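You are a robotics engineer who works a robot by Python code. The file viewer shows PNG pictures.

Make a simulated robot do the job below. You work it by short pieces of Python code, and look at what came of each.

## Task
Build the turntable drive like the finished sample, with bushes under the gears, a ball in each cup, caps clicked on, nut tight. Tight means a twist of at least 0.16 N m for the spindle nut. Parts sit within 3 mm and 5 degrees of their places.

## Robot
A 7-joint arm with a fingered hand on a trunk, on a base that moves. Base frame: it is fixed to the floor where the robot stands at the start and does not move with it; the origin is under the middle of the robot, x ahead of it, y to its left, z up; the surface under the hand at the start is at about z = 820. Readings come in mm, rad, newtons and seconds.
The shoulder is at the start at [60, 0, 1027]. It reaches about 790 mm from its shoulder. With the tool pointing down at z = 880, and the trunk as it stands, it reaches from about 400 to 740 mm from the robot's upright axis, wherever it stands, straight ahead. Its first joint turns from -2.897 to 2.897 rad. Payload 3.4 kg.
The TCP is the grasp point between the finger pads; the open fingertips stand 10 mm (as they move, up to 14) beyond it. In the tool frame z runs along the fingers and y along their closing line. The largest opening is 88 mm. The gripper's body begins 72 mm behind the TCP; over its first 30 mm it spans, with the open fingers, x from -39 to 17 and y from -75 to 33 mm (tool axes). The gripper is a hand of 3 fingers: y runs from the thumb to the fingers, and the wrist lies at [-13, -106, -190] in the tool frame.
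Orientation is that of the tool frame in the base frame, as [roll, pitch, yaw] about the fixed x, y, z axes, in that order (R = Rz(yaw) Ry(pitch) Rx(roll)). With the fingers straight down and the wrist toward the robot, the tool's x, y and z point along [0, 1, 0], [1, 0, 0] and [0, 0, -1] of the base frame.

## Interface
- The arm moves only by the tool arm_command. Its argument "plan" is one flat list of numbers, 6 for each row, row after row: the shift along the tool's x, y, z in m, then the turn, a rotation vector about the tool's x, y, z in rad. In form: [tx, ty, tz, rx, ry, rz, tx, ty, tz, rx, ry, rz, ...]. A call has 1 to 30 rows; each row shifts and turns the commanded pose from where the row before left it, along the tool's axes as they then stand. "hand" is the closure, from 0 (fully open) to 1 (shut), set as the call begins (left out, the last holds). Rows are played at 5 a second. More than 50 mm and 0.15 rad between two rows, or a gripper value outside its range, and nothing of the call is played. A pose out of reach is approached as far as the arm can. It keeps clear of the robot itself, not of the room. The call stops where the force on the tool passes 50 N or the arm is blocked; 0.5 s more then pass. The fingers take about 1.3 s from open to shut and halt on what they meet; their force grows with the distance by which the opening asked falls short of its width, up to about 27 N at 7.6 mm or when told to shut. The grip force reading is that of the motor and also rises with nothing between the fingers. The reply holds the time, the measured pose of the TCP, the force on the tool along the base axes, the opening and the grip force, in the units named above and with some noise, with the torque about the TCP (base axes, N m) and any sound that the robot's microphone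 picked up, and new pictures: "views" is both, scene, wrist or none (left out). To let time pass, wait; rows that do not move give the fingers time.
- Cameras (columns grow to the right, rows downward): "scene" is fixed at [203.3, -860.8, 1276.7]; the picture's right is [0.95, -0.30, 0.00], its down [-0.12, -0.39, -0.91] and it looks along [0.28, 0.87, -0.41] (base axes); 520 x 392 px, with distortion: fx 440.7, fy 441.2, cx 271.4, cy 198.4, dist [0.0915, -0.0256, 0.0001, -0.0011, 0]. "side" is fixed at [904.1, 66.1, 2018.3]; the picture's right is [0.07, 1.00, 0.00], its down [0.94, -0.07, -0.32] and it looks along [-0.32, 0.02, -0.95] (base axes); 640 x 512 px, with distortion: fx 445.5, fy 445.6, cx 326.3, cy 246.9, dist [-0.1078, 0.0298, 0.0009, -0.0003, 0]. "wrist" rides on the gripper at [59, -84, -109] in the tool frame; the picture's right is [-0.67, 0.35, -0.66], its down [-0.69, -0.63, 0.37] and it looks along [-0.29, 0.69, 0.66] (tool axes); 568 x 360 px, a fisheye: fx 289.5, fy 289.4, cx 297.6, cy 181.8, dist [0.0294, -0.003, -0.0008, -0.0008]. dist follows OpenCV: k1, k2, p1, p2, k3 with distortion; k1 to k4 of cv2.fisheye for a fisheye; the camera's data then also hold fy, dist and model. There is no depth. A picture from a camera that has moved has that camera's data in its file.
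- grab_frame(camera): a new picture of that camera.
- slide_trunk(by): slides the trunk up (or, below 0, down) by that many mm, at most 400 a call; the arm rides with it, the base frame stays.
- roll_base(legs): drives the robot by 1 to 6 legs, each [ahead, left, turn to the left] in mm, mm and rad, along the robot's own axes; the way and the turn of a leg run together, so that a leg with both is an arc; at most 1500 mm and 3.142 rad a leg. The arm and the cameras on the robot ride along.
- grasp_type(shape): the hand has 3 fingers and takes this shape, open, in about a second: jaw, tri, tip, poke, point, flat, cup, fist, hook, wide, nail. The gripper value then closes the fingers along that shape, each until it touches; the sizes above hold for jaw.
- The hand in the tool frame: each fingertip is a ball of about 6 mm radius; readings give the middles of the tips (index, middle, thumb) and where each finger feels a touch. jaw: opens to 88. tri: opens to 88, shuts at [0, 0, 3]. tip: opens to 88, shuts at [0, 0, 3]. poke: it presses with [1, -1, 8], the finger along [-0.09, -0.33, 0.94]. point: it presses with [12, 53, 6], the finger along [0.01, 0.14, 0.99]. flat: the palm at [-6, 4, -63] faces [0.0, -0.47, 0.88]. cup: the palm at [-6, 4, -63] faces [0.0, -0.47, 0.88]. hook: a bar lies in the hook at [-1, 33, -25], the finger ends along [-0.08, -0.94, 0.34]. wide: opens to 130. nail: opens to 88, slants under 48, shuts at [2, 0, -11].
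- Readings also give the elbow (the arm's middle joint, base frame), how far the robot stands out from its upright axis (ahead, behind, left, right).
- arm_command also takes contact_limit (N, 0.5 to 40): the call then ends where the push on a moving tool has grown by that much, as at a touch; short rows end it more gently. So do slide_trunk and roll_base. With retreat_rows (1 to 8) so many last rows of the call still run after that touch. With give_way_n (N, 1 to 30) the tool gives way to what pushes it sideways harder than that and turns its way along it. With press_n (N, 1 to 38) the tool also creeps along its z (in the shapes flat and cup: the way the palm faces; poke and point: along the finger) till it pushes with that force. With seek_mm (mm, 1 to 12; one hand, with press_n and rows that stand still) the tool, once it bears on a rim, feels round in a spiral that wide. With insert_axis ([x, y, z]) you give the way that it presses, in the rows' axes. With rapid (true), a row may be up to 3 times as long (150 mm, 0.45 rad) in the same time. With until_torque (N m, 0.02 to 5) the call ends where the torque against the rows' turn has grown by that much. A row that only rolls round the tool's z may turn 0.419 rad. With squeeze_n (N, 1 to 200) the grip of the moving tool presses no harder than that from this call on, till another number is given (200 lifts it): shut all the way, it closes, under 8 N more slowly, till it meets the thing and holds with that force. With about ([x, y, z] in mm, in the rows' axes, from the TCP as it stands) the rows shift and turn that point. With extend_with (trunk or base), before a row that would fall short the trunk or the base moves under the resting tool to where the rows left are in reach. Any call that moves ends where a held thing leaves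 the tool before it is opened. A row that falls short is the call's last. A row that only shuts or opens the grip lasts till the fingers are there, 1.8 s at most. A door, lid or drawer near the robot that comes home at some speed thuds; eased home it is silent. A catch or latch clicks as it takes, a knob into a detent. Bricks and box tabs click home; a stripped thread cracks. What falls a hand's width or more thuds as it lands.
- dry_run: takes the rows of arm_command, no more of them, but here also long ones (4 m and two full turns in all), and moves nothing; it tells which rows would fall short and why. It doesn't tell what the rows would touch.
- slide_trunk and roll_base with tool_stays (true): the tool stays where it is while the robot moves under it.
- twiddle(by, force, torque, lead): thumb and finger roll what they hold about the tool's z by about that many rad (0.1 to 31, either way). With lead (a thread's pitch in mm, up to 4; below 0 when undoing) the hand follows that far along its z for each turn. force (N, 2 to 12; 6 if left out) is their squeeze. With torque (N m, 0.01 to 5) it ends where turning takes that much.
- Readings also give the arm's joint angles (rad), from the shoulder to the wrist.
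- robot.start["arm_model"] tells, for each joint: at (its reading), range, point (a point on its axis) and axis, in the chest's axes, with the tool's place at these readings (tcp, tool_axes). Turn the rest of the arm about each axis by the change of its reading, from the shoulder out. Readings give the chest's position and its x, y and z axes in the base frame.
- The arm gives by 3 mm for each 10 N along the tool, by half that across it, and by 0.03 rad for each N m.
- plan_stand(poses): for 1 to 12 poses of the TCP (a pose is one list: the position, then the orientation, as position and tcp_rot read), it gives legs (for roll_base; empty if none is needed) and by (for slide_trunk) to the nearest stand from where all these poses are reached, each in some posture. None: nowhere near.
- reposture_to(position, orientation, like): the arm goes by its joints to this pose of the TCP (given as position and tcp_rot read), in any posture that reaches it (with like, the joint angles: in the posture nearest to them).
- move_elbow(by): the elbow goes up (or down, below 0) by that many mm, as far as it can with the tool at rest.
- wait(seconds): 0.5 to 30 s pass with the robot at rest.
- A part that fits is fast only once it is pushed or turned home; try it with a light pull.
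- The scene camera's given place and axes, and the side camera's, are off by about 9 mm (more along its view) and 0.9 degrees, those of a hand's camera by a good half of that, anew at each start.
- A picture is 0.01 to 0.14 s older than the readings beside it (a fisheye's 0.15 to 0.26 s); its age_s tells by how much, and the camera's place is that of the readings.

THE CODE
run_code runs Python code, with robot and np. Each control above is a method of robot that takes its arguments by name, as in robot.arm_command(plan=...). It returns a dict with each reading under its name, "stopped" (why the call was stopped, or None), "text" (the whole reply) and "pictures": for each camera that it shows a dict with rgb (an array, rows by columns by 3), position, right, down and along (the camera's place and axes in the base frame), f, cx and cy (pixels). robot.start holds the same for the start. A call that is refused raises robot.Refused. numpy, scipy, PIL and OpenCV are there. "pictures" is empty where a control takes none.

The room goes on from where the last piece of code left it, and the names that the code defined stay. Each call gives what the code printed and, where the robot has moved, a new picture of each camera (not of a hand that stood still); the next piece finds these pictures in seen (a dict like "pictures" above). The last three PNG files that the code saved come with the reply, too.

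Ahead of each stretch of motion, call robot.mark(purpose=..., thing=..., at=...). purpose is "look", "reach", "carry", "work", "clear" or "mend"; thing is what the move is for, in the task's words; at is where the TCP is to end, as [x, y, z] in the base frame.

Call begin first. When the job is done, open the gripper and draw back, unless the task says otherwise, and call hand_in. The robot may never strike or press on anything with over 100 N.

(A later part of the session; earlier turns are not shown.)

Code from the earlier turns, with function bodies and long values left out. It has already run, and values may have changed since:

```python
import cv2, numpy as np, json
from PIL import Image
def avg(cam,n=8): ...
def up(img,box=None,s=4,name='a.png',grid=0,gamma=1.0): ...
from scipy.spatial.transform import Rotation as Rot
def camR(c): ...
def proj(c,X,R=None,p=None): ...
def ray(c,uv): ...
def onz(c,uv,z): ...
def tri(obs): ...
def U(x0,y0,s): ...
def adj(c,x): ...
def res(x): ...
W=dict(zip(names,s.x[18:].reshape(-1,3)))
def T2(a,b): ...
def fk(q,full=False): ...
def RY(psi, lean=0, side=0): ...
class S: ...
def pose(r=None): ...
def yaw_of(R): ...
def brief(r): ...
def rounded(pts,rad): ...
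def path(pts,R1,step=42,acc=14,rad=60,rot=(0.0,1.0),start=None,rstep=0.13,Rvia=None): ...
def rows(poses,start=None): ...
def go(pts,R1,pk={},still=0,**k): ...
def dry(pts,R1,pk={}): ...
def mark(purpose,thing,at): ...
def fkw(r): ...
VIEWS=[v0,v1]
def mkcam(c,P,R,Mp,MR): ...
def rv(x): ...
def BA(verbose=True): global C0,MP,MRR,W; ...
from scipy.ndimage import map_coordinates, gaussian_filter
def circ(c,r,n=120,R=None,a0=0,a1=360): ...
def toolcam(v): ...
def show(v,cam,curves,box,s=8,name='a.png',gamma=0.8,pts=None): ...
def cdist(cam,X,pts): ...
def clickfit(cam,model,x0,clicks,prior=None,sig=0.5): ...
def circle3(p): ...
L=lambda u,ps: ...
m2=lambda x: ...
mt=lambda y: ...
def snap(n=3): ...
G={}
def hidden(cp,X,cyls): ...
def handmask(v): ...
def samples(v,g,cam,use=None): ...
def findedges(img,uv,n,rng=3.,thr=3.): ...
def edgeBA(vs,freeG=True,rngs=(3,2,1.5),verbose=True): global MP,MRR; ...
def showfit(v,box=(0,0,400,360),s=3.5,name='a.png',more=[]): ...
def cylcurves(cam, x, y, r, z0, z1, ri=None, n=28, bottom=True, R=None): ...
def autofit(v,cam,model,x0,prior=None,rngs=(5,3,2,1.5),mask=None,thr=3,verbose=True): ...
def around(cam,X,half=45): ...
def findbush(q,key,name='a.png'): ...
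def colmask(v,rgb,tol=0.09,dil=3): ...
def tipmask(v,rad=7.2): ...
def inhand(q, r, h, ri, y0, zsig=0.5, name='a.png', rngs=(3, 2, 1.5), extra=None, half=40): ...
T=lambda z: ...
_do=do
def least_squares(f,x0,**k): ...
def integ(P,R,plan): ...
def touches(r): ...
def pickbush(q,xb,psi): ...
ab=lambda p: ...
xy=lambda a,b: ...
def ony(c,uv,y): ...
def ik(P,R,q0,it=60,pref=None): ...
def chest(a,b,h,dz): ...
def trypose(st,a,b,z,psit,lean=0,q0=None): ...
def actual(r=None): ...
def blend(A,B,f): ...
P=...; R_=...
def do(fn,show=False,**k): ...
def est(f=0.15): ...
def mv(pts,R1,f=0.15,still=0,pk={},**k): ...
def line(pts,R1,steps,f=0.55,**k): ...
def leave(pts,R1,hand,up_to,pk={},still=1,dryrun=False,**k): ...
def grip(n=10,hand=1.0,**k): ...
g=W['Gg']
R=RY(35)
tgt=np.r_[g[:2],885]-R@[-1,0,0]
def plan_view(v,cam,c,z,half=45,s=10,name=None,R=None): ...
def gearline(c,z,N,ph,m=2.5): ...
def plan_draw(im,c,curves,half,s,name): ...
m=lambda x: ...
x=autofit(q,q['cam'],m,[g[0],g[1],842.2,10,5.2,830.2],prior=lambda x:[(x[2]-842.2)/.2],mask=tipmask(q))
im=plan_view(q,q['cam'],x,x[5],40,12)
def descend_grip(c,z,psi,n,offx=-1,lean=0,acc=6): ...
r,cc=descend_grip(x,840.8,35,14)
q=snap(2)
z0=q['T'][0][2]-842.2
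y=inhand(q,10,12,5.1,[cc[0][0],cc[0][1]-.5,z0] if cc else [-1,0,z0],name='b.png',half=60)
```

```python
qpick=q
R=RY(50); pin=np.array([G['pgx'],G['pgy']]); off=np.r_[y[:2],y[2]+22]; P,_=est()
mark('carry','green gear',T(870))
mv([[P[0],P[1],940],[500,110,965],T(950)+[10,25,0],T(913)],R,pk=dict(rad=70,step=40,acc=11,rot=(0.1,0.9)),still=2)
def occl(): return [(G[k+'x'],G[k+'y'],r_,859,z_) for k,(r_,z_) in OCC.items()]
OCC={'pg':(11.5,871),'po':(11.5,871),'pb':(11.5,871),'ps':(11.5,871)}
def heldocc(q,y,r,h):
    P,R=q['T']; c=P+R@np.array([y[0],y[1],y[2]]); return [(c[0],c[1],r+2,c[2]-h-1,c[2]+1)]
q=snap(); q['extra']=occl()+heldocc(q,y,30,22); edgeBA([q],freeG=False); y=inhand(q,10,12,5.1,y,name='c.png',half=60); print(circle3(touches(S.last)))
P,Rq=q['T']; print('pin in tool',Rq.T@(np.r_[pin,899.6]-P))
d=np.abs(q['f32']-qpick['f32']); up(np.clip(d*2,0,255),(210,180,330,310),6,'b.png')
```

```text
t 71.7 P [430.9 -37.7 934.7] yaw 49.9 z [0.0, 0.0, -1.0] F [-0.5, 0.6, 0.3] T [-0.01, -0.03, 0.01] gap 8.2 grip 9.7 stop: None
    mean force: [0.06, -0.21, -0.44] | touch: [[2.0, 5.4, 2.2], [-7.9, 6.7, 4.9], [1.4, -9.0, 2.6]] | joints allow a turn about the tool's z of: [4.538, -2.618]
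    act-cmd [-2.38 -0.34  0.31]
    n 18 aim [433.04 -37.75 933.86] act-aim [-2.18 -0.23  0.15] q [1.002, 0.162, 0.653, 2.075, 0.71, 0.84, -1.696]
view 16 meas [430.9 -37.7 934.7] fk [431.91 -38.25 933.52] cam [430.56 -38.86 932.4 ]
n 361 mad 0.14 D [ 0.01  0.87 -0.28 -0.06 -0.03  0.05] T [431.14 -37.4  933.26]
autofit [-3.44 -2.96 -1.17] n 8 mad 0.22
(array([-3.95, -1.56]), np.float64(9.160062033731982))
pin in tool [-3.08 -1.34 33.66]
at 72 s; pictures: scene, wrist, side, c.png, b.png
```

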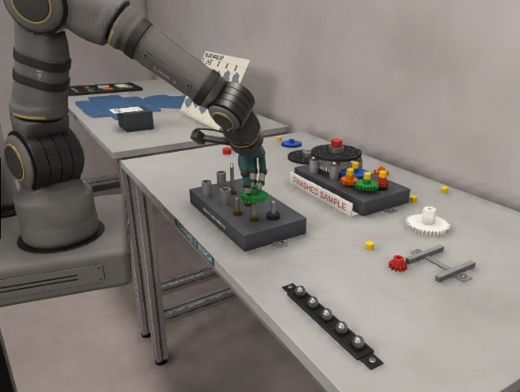

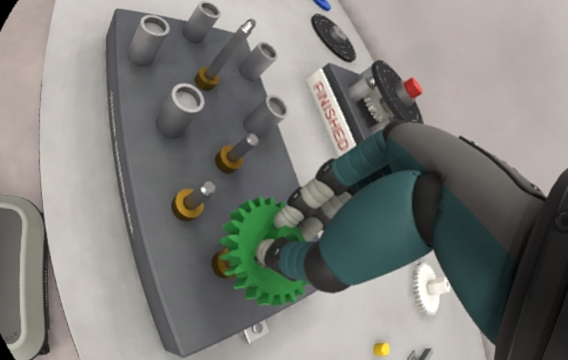

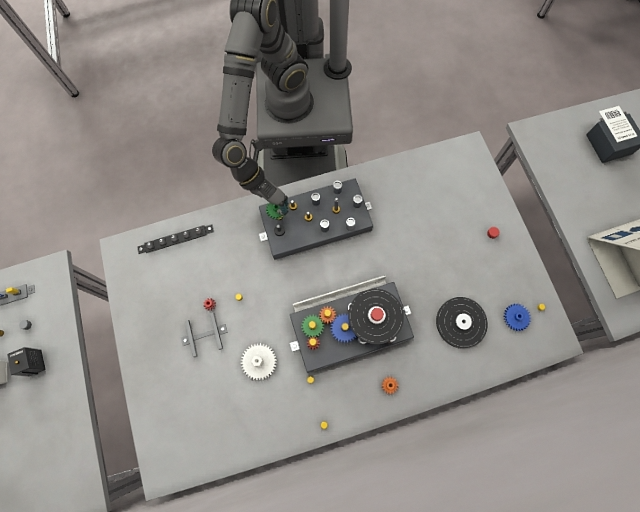

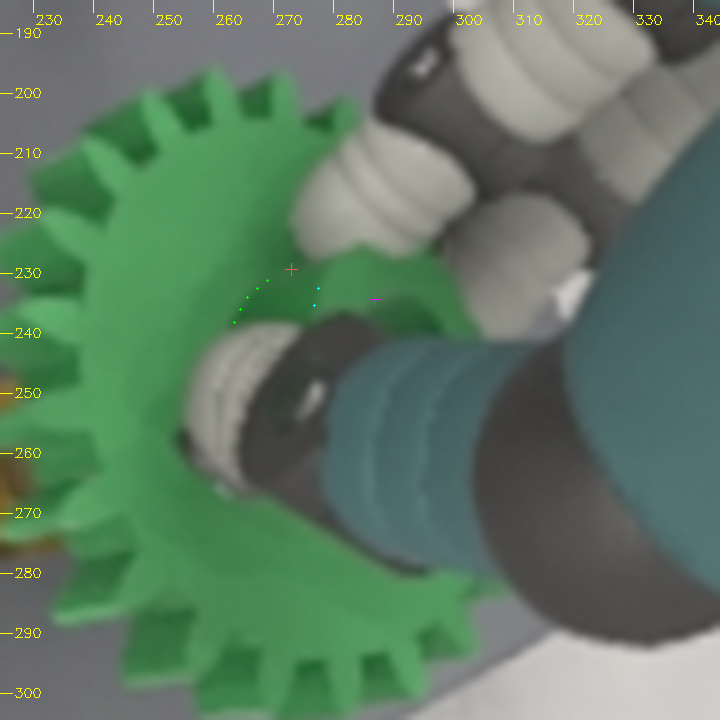

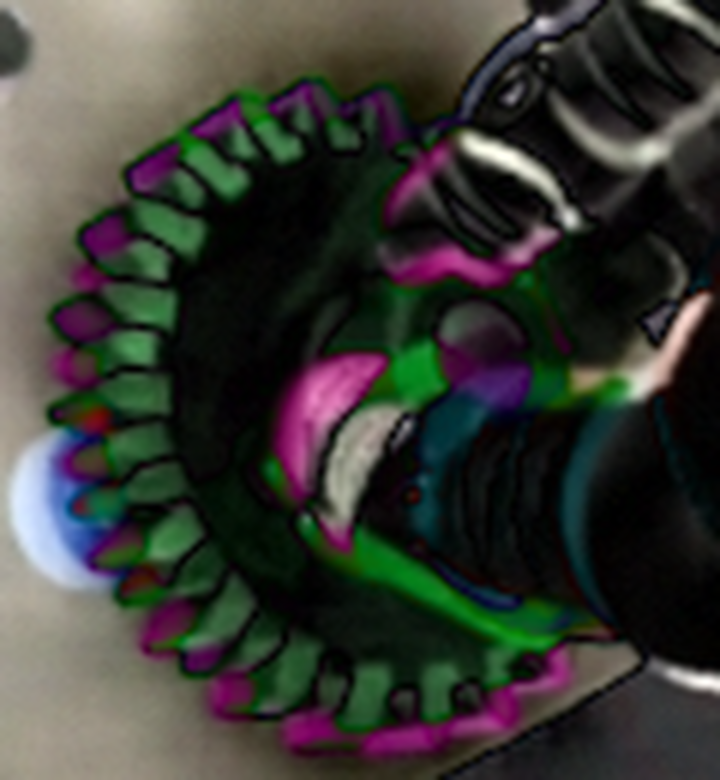

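```python
TP=np.array([-3.1,1.7,1.95,1.5,0.6])   # root, tip (from the pitch circle), half widths at root, pitch, tip
def gear_pts(N,tp=None):
    tp=TP if tp is None else tp; rp=1.25*N; cs=[]
    rr=np.array([rp+tp[0],rp,rp+tp[1]]); ww=tp[2:5]
    r_=np.array([rr[0]+.9,rr[0]+1.9,rp-.2,rp+tp[1]*.5]); w_=np.interp(r_,rr,ww)
    for k in range(N):
        a=2*np.pi*k/N; Rz=np.array([[np.cos(a),-np.sin(a),0],[np.sin(a),np.cos(a),0],[0,0,1]])
        for sg in (-1,1): cs.append(np.stack([r_,sg*w_,0*r_],1)@Rz.T)
        cs.append(np.array([[rr[2],-.15,0],[rr[2],.15,0]])@Rz.T)
        b_=np.pi/N+np.array([-.4,.4])/rr[0]; cs.append(np.stack([rr[0]*np.cos(b_),rr[0]*np.sin(b_),0*b_],1)@Rz.T)
    return cs
def gear_model(cam,N,x,hub=(10,12,5.1),tp=None):
    # x: centre of the disc's top face, phase (deg), tilts (deg) about x and y
    Rg=rv(np.radians([x[4],x[5],0]))@rv([0,0,np.radians(x[3])]); c=np.array(x[:3])
    cs=[p@Rg.T+c for p in gear_pts(N,tp)]
    if hub:
        lc=dict(position=Rg.T@(np.array(cam['position'])-c))
        cs+=[p@Rg.T+c for p in cylcurves(lc,0,0,hub[0],0,hub[1],hub[2],n=40)]
    return cs
def phase(v,cam,c,N,mask=None,dr=-0.8):
    a=np.linspace(0,2*np.pi,720,endpoint=False); out=0
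    for r_ in 1.25*N+dr+np.array([-.6,0,.6]):
        uv=proj(cam,np.stack([c[0]+r_*np.cos(a),c[1]+r_*np.sin(a),c[2]+0*a],1))
        col=np.stack([map_coordinates(v['f32'][...,k],[uv[:,1],uv[:,0]],order=1) for k in range(3)],1)
        uv2=proj(cam,np.stack([c[0]+(1.25*N-4.5)*np.cos(a),c[1]+(1.25*N-4.5)*np.sin(a),c[2]+0*a],1))
        ok=(uv[:,0]>2)&(uv[:,0]<565)&(uv[:,1]>2)&(uv[:,1]<357)
        if mask is not None: ok[ok]&=mask[uv[ok,1].round().astype(int),uv[ok,0].round().astype(int)]==0
        ref=np.stack([map_coordinates(v['f32'][...,k],[uv2[:,1],uv2[:,0]],order=1) for k in range(3)],1)
        s_=-np.minimum(np.linalg.norm(col-ref,axis=1),60); out=out+((s_-s_[ok].mean())*np.exp(1j*N*a))[ok].sum()/ok.sum()
    return np.degrees(np.angle(out))/N,abs(out)
def showc(v,cam,cs,box,s,name,mask=None):
    X=np.concatenate(cs)
    if mask is not None:
        uv=np.clip(proj(cam,X).round().astype(int),0,[567,359]); X=X[mask[uv[:,1],uv[:,0]]==0]
    show(v,cam,[X[:1],X],box,s,name,0.75)
v=VIEWS[14]; mk=tipmask(v); ph,_=phase(v,v['cam'],[x[0],x[1],830.2],22,mk); print(ph,_)
xx=autofit(v,v['cam'],lambda p:gear_model(v['cam'],22,p[:6],tp=p[6:]),np.r_[x[0],x[1],830.2,ph,0,0,TP],prior=lambda p:np.r_[(p[2]-830.2)/.2,(p[6:]-TP)/.5],mask=mk,rngs=(1.5,1.2,1,1))
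TP=xx[6:]; showc(v,v['cam'],gear_model(v['cam'],22,xx[:6]),around(v['cam'],xx[:3],55),8,'a.png',mk)
FL=np.diag([1,-1,-1.])
def held_gear(q,N,c0,name='b.png',hub=(10,12,5.1),half=65,ph=None,zsig=.6,rngs=(2.5,2,1.5,1,1)):
    # c0: disc-top centre in the tool frame; fit in the flipped tool frame (z up)
    cam=mkcam(q,np.zeros(3),FL,MP,MRR); mk=tipmask(q); c=FL@np.array(c0,float)
    if ph is None: ph,_=phase(q,cam,c,N,mk)
    p=autofit(q,cam,lambda p:gear_model(cam,N,p,hub),np.r_[c,ph,0,0],prior=lambda p:np.r_[(p[2]-c[2])/zsig,p[4:6]/4],mask=mk,rngs=rngs)
    showc(q,cam,gear_model(cam,N,p,hub),around(cam,p[:3],half),int(520/half),name,mk)
    Rg=FL@rv(np.radians([p[4],p[5],0]))@rv([0,0,np.radians(p[3])])
    return FL@p[:3],Rg   # centre and axes of the gear in the tool frame
print(held_gear(qpick,22,[-1.4,-2.3,10.9],'b.png')); gc,gR=held_gear(q,22,[-3.4,-2.6,10.9],'c.png'); print(gc,gR)
```

```text
0.8666494945155144 40.895433207150056
autofit [559.44 354.58 830.09   0.82   0.23   0.59  -3.25   1.74   2.     1.45   0.75] n 291 mad 0.12
autofit [ -1.     2.92 -10.2    6.99   0.37  -0.17] n 174 mad 0.11
(array([-1.  , -2.92, 10.2 ]), array([[ 0.99, -0.12, -0.  ],
       [-0.12, -0.99,  0.01],
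       [-0.  , -0.01, -1.  ]]))
autofit [ -2.67   4.08 -10.25  -4.5    1.39  -1.81] n 169 mad 0.10
[-2.67 -4.08 10.25] [[ 1.    0.08 -0.03]
 [ 0.08 -1.    0.02]
 [-0.03 -0.03 -1.  ]]
at 72 s; pictures: a.png, b.png, c.png
```

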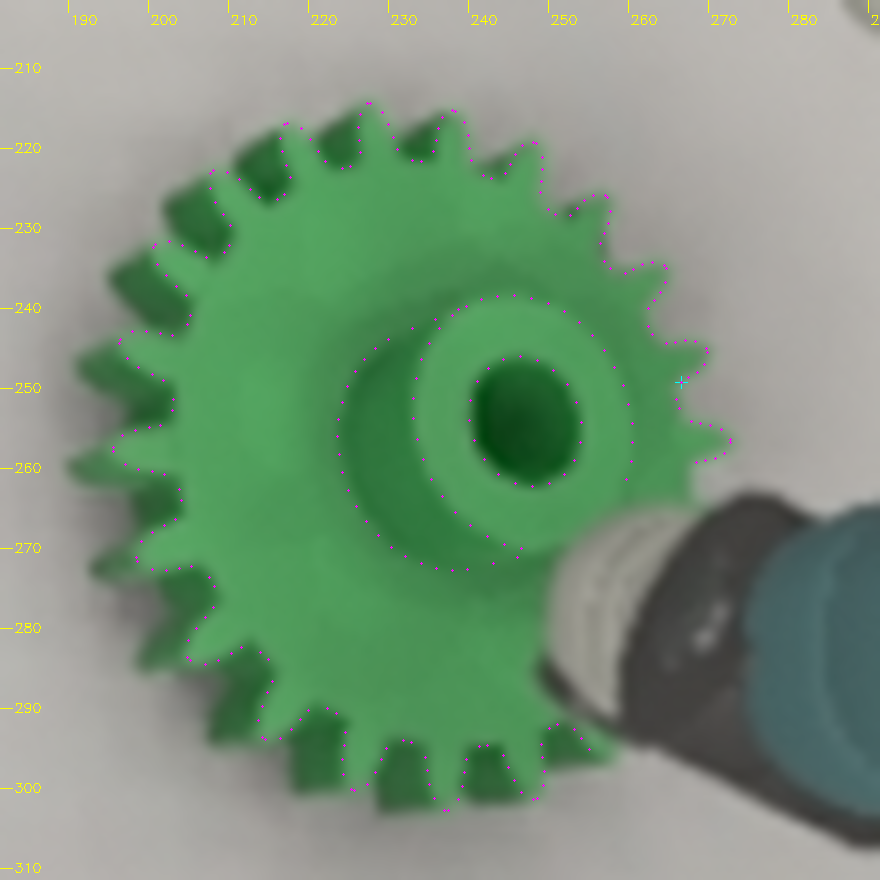

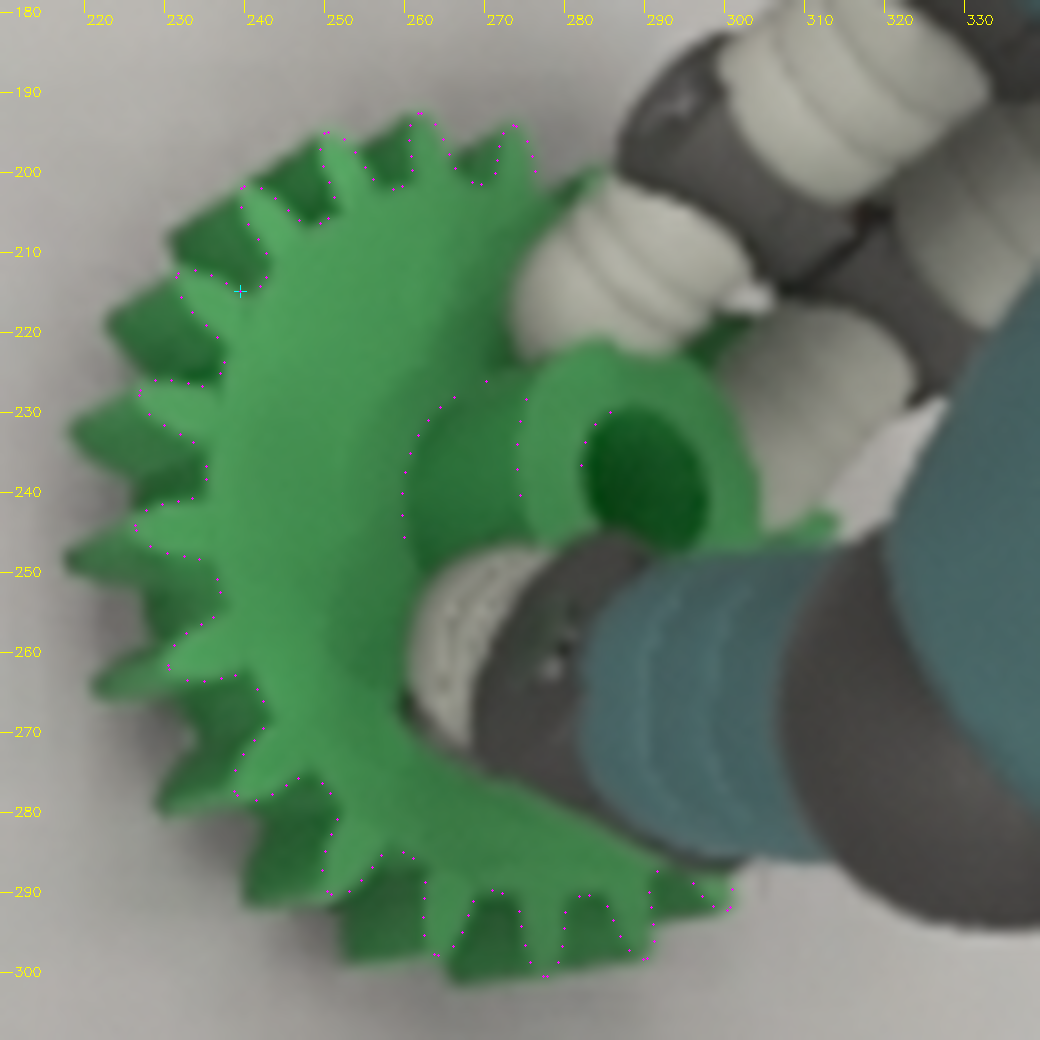

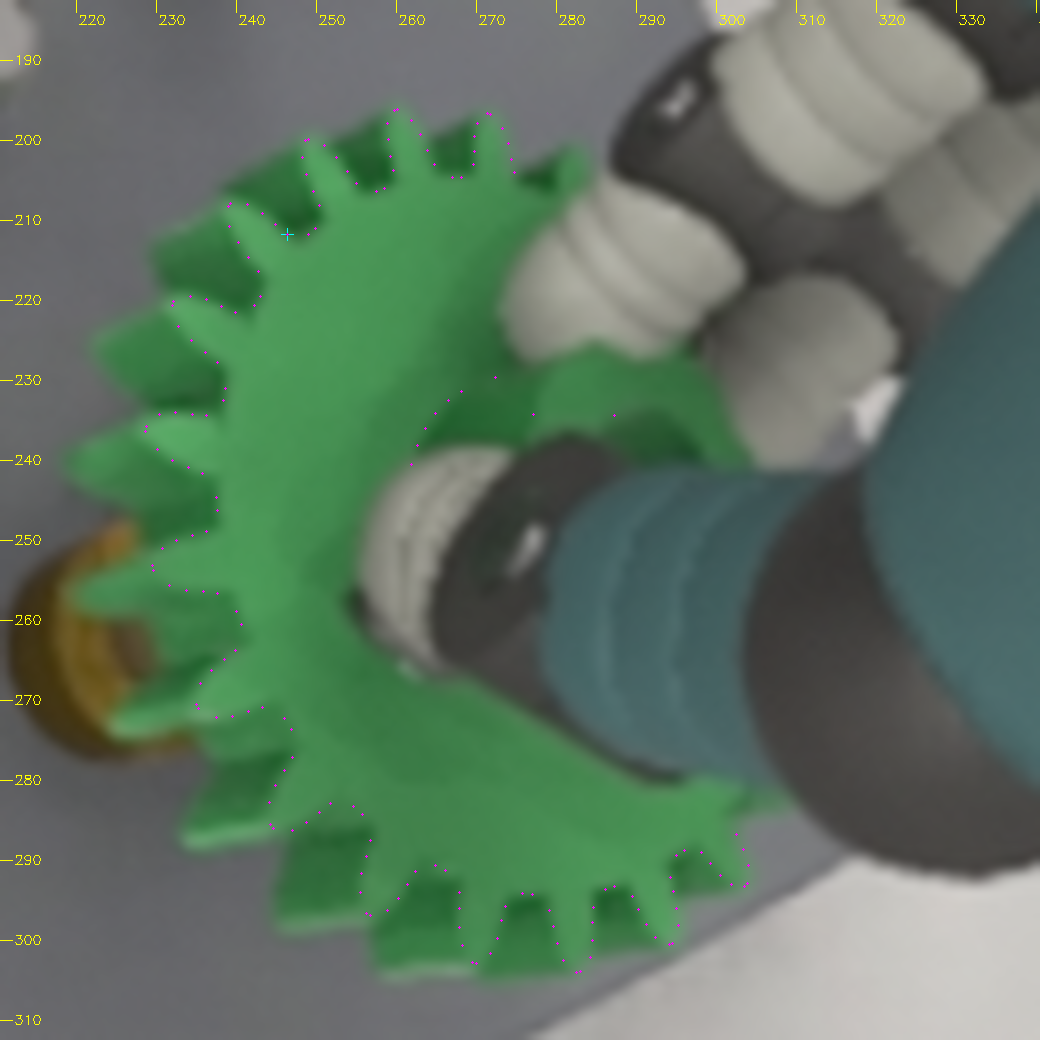

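```python
def level(R,axis_tool,f=1.0):
    a=R@axis_tool; w=np.cross(a,[0,0,1.]); return rv(w*f)@R
off=np.array([-2.85,-3.85,10.5])-10*gR[:,2]; R=level(RY(50),gR[:,2],0.85)
r=line([T(903.5),T(893),T(870)],R,[3,5,6],f=0.7,contact_limit=5)
q=snap(2); up(q['f32'],(190,170,340,320),6,'a.png',10,0.7)
```

```text
t 73.8 P [435.6 -35.8 920.5] yaw 49.8 z [0.035, -0.003, -0.999] F [0.2, 0.0, 2.7] T [-0.07, 0.0, 0.0] gap 9.1 grip 12.5 stop: stopped in row 8: the force on the tool changed by as much as was asked; the commanded pose now lies on the row's line, as far along as the tool got
    touch: [[1.7, 4.2, 2.7], [-8.1, 8.9, 4.8], [-0.8, -9.5, 3.2]] | joints allow a turn about the tool's z of: [0.873, -2.793] | stopped in row 8: the force on the tool changed by as much as was asked; the commanded pose now lies on the row's line, as far along as the tool got
    cmd reset; act-cmd [ 0.87 -0.57 29.58]
    aim [432.64 -35.65 890.5 ] act-aim [ 2.1  -0.72 29.92]
view 17 meas [435.6 -35.8 920.5] fk [434.98 -36.94 920.54] cam [435.93 -34.9  920.76]
at 74 s; pictures: scene, wrist, side, a.png
```

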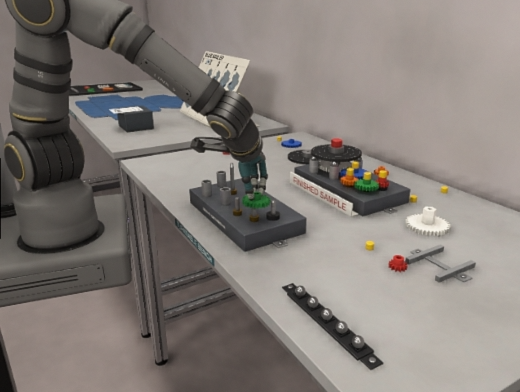

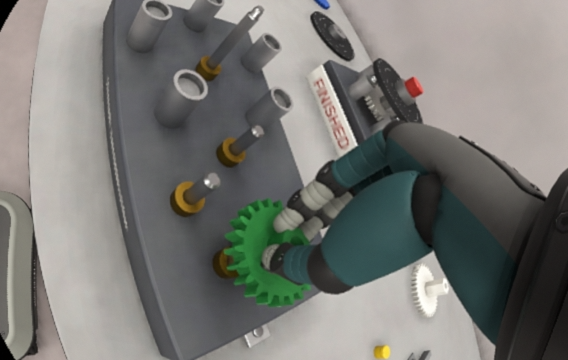

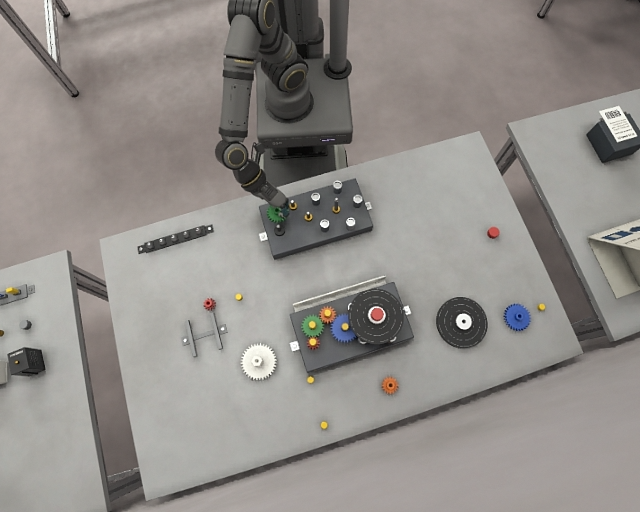

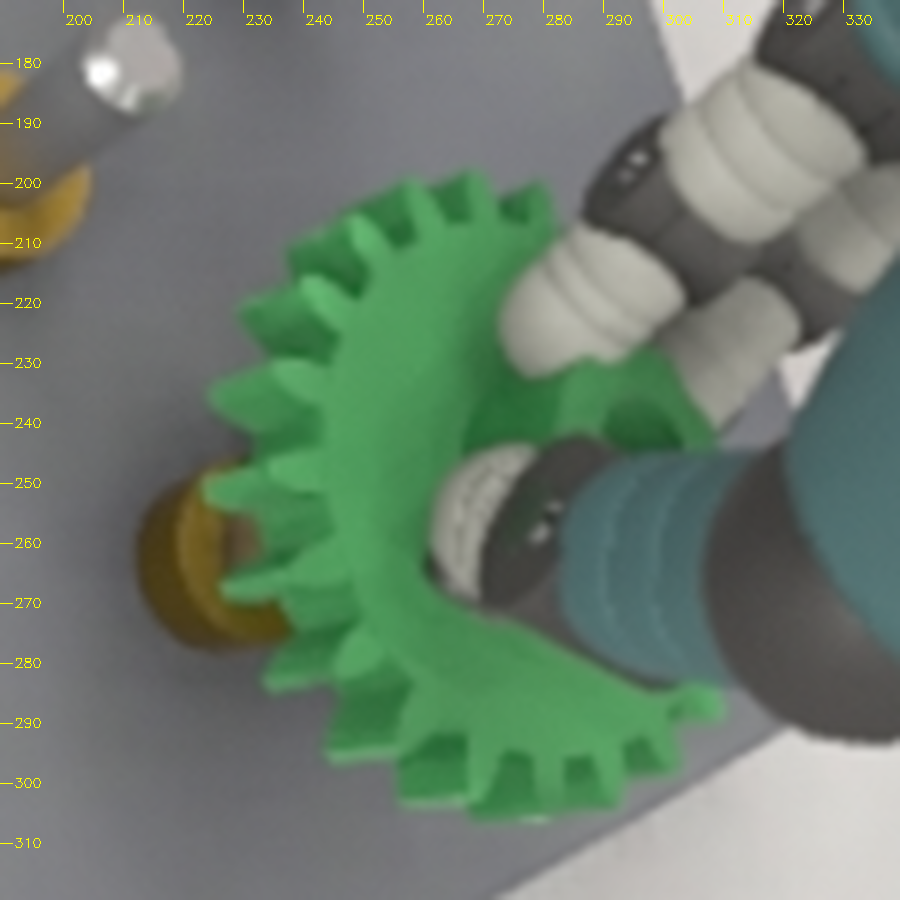

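```python
q['extra']=occl()+heldocc(q,[-5,-3,-1],30,22); edgeBA([q],freeG=False)
gc,gR=held_gear(q,22,[-6,-3.5,10],'c.png',zsig=1.5,rngs=(3,2.5,2,1.5,1,1)); print(gc,gR)
P,Rq=q['T']; print('bottom centre',P+Rq@(gc-10*gR[:,2]),'axis',Rq@gR[:,2],'pin',pin); print(S.last['fingertips'],circle3(touches(S.last)))
```

```text
n 316 mad 0.15 D [-0.72  0.05 -0.07 -0.06 -0.01  0.07] T [434.78 -35.83 920.53]
autofit [ -5.02   3.33 -10.34   5.12   2.62  -4.33] n 163 mad 0.11
[-5.02 -3.33 10.34] [[ 0.99 -0.09 -0.08]
 [-0.09 -1.    0.05]
 [-0.08 -0.04 -1.  ]]
bottom centre [436.35 -41.56 900.3 ] axis [ 0.05 -0.01  1.  ] pin [432.64 -40.44]
[[4.1, 6.0, 3.0], [-8.7, 11.2, 4.5], [-0.7, -14.4, 1.8]] (array([-6.96, -1.3 ]), np.float64(10.260325214853685))
at 74 s; pictures: c.png
```

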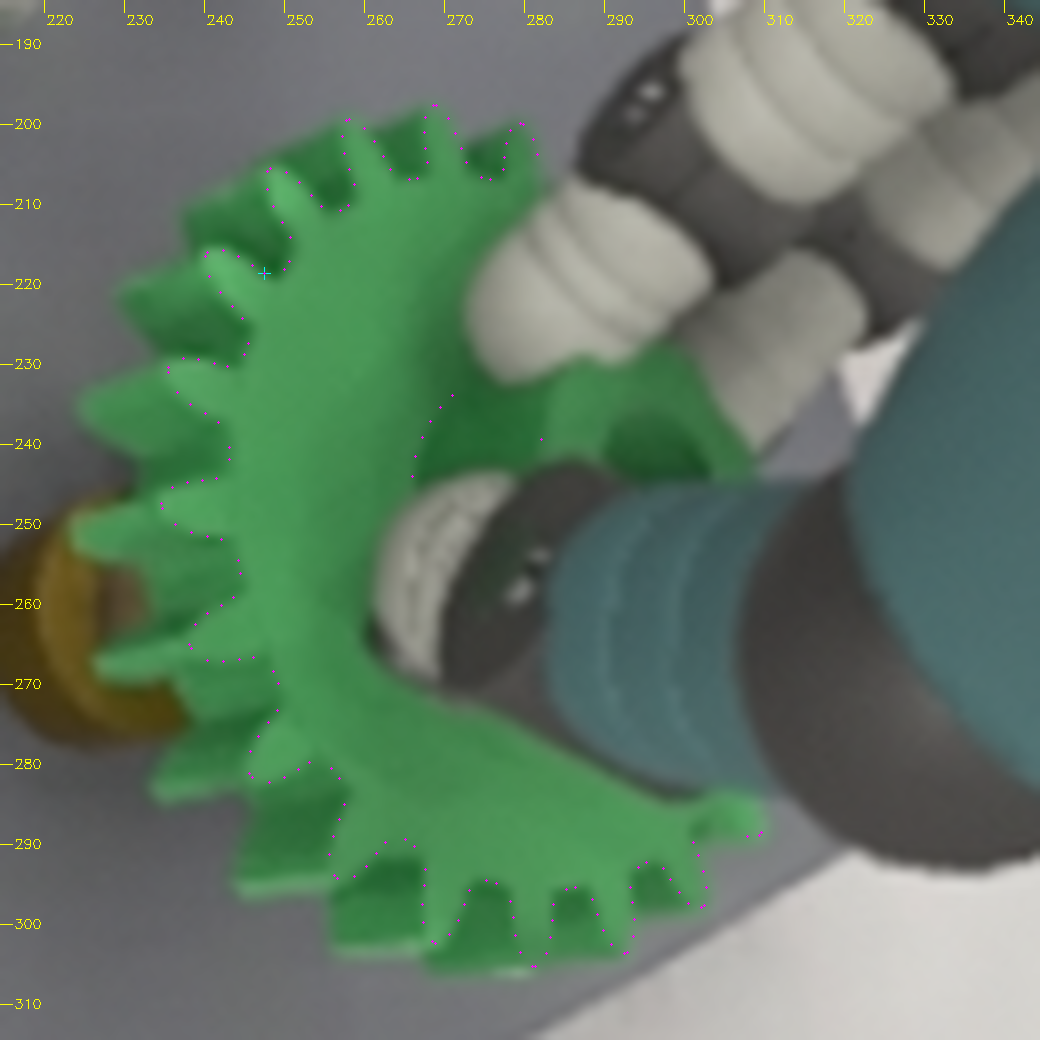

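```python
S.cmd=q['T']
off=gc-10*gR[:,2]; R=level(q['T'][1],gR[:,2],0.4)
r=line([T(901.6),T(899),T(893),T(870)],R,[2,2,3,6],f=1,contact_limit=4,squeeze_n=10)
q=snap(2); q['extra']=occl()+heldocc(q,[-5,-3,-1],30,22); edgeBA([q],freeG=False)
gc,gR=held_gear(q,22,gc,'c.png',zsig=1.5,rngs=(3,2.5,2,1.5,1,1))
P,Rq=q['T']; print('bottom centre',P+Rq@(gc-10*gR[:,2]),'axis',Rq@gR[:,2],'pin',pin)
```

```text
t 77.4 P [430.4 -35.4 891.2] yaw 49.8 z [0.057, -0.003, -0.998] F [-2.1, 1.1, 1.8] T [0.01, 0.0, 0.01] gap 8.5 grip 8.5 stop: stopped in row 13: the force on the tool changed by as much as was asked; the commanded pose now lies on the row's line, as far along as the tool got
    touch: [[1.8, 4.0, 1.7], [-8.4, 6.7, 4.5], [-1.5, -11.1, 2.8]] | joints allow a turn about the tool's z of: [0.873, -2.793] | stopped in row 13: the force on the tool changed by as much as was asked; the commanded pose now lies on the row's line, as far along as the tool got
    cmd reset; act-cmd [-0.9  -1.13  0.6 ]
    aim [430.67 -34.63 890.17] act-aim [-0.9  -1.13  0.6 ]
view 18 meas [430.4 -35.4 891.2] fk [430.23 -36.13 890.55] cam [429.92 -35.98 890.41]
n 256 mad 0.16 D [-0.44  0.49 -0.15 -0.03 -0.01  0.03] T [429.74 -35.35 890.58]
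autofit [-4.73  3.64 -9.93  4.65  1.87 -2.68] n 164 mad 0.10
bottom centre [431.58 -41.19 870.75] axis [ 0. -0.  1.] pin [432.64 -40.44]
at 77 s; pictures: scene, wrist, side, c.png
```

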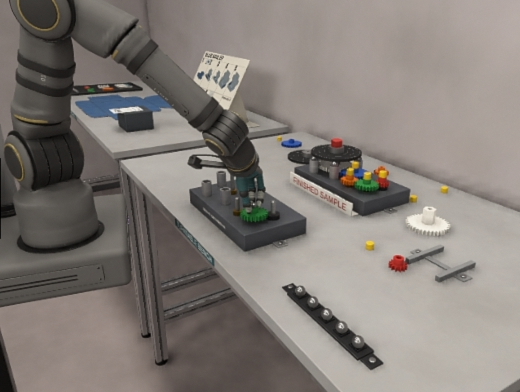

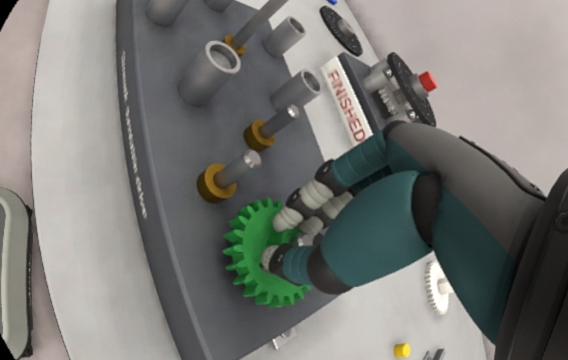

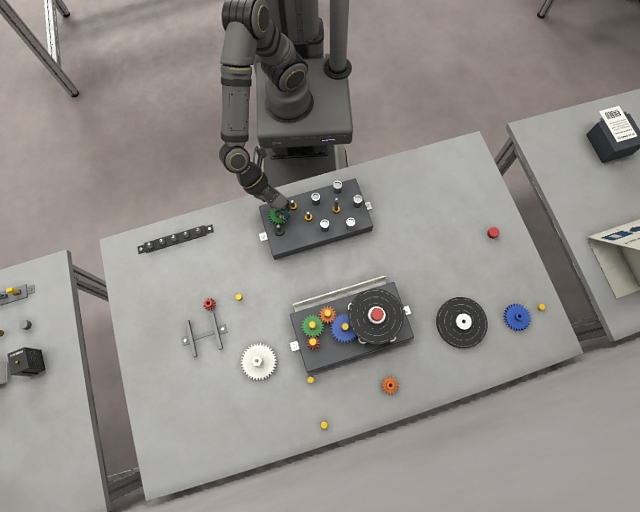

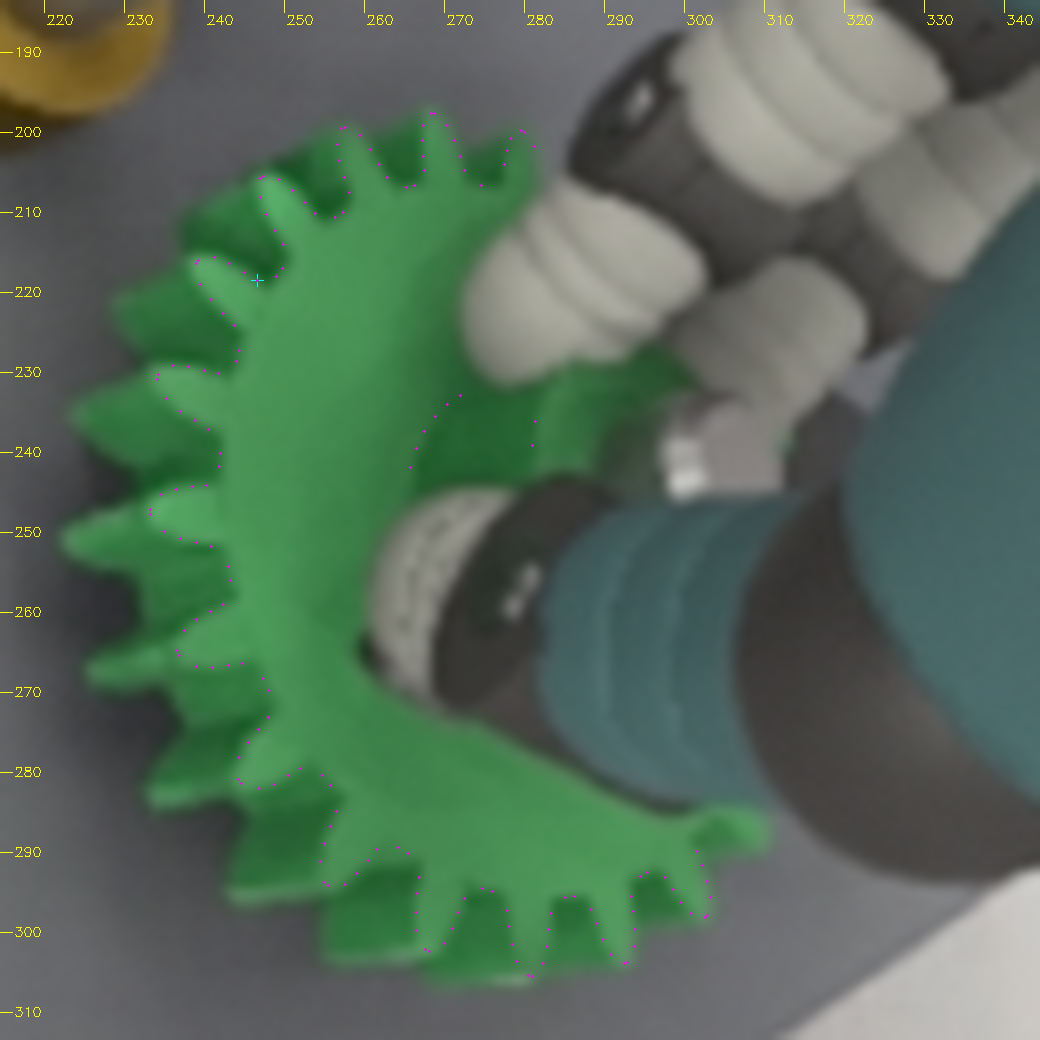

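```python
OCC['pg']=(31,881)
g=W['Gr']; R=RY(-28); tgt=np.r_[g[:2],880]-R@[0,0,0]
mark('reach','red gear',[tgt[0],tgt[1],840])
leave([[tgt[0]-25,tgt[1]+22,935],tgt],R,0.54,945,pk=dict(rad=40,rot=(0.15,0.92),step=42,acc=12))
q=snap()
def findgear(q,c,N,zd=830.2,hub=(10,12,5.1),name='a.png'):
    cam=q['cam']; mk=tipmask(q)
    m=lambda x:cylcurves(cam,x[0],x[1],hub[0],zd,zd+hub[1],hub[2])
    x=autofit(q,cam,m,c[:2],mask=mk,rngs=(6,4,2,1.5))
    ph,_=phase(q,cam,[x[0],x[1],zd],N,mk)
    p=autofit(q,cam,lambda p:gear_model(cam,N,[p[0],p[1],zd,p[2],0,0],hub),[x[0],x[1],ph],mask=mk,rngs=(2,1.5,1))
    half=int(1.25*N*1.7+14); showc(q,cam,gear_model(cam,N,[p[0],p[1],zd,p[2],0,0],hub),around(cam,[p[0],p[1],zd],half),int(480/half),name,mk); print('was',c)
    return p
pg_=findgear(q,g,12)
```

```text
t 82.8 P [ 660.6 -240.5  880.7] yaw -27.8 z [-0.003, 0.003, -1.0] F [-0.5, 0.2, 0.0] T [0.0, 0.01, -0.02] gap 42.1 grip 0.1 stop: None
    joints allow a turn about the tool's z of: [0.698, -0.698]
    act-cmd [-0.01  1.37  0.39]
    n 18 aim [ 659.7 -242.3  880. ] act-aim [-0.03  1.28  0.42] q [0.283, 0.995, -0.213, 0.922, 0.166, 0.599, 0.038]
view 19 meas [ 660.6 -240.5  880.7] fk [ 659.84 -241.54  880.34] cam [ 658.34 -241.67  880.62]
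autofit [ 658.85 -241.73] n 55 mad 0.26
autofit [ 658.88 -241.63   13.84] n 172 mad 0.25
was [ 659.7  -242.3   842.38]
at 83 s; pictures: scene, wrist, side, a.png
```

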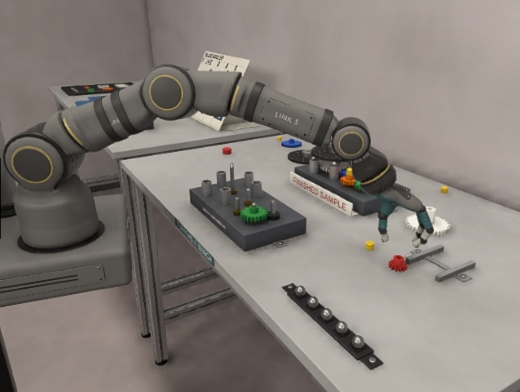

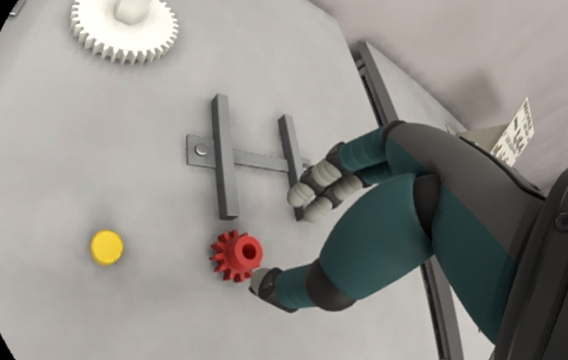

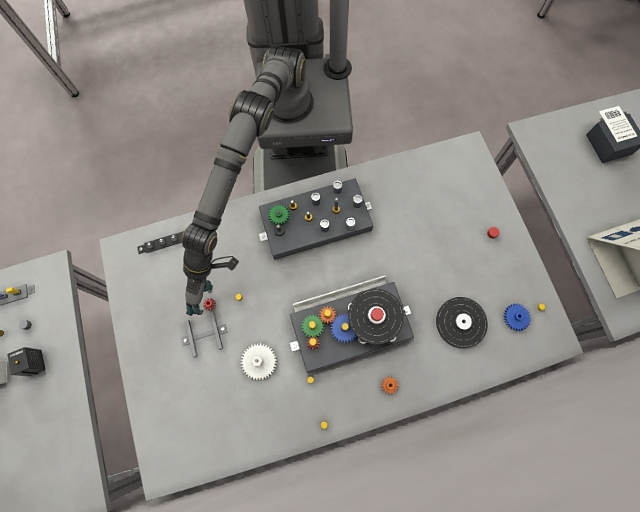

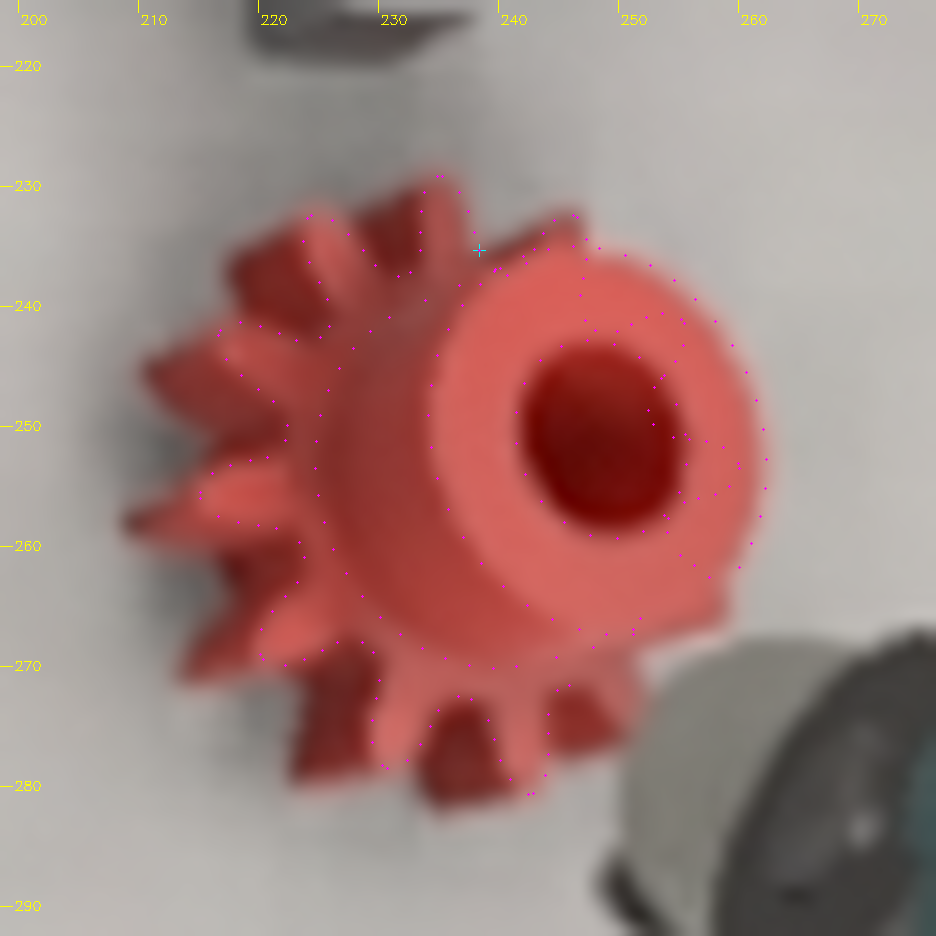

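```python
def wphase(R,gR): 
    d=R@gR[:,0]; return np.degrees(np.arctan2(d[1],d[0]))
PH={'pg':wphase(VIEWS[18]['T'][1],gR)}; NT={'pg':22,'pr':12,'po':16,'pb':28,'ps':36}
pxy=lambda k:np.array([G[k+'x'],G[k+'y']])
def meshphase(k1,k2):
    d=pxy(k2)-pxy(k1); al=np.degrees(np.arctan2(d[1],d[0])); return al+180-(PH[k1]-al)*NT[k1]/NT[k2]+180/NT[k2]
def wrap(a,p): return (a+p/2)%p-p/2
def meshyaw(psi,gR,k1,k2): return psi+wrap(meshphase(k1,k2)-wphase(RY(psi),gR),360/NT[k2])
r,cc=descend_grip(pg_,840.7,-28,10,offx=0)
q=snap(2); z0=q['T'][0][2]-830.2
gc,gR=held_gear(q,12,[cc[0][0],cc[0][1]-.6,z0],'b.png',half=45,zsig=.15); zg=z0
psi=meshyaw(-28,gR,'pg','pr'); print(PH,psi,gc)
```

```text
t 84.2 P [ 660.  -239.6  839.8] yaw -27.8 z [-0.003, 0.003, -1.0] F [-0.3, -0.5, 0.5] T [-0.03, -0.01, 0.02] gap 42.1 grip 0.1 stop: None
    joints allow a turn about the tool's z of: [0.698, -0.698]
    act-cmd [ 0.05  2.23 -1.14]
    n 5 aim [ 658.88 -241.63  840.7 ] act-aim [ 0.15  1.65 -1.39] q [0.284, 1.054, -0.202, 0.953, 0.169, 0.508, 0.037]
t 86.4 P [ 659.9 -239.6  839.6] yaw -27.8 z [-0.003, 0.003, -1.0] F [-1.4, 0.4, -0.3] T [-0.01, 0.0, 0.0] gap 13.3 grip 7.1 stop: None
    mean force: [-0.1, 0.07, 0.33] | touch: [[2.5, 6.5, 3.1], [-5.3, 5.6, 3.2], [-0.4, -10.7, 2.1]] | joints allow a turn about the tool's z of: [0.698, -0.698]
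    act-cmd [-0.01  1.89 -1.07]
    tips [[4.7, 9.4, 3.3], [-8.7, 9.2, 3.5], [0.1, -15.9, 2.9]]
    touch circle (array([-0.49, -1.84]), np.float64(8.86003083695948))
view 20 meas [ 659.9 -239.6  839.6] fk [ 659.17 -240.38  839.01] cam [ 657.45 -239.89  840.13]
autofit [-0.54  2.04 -9.37 -2.34  0.75 -0.89] n 32 mad 0.29
{'pg': np.float64(144.58389254988163)} -40.683688489678275 [-0.54 -2.04  9.37]
at 86 s; pictures: scene, wrist, side, b.png
```

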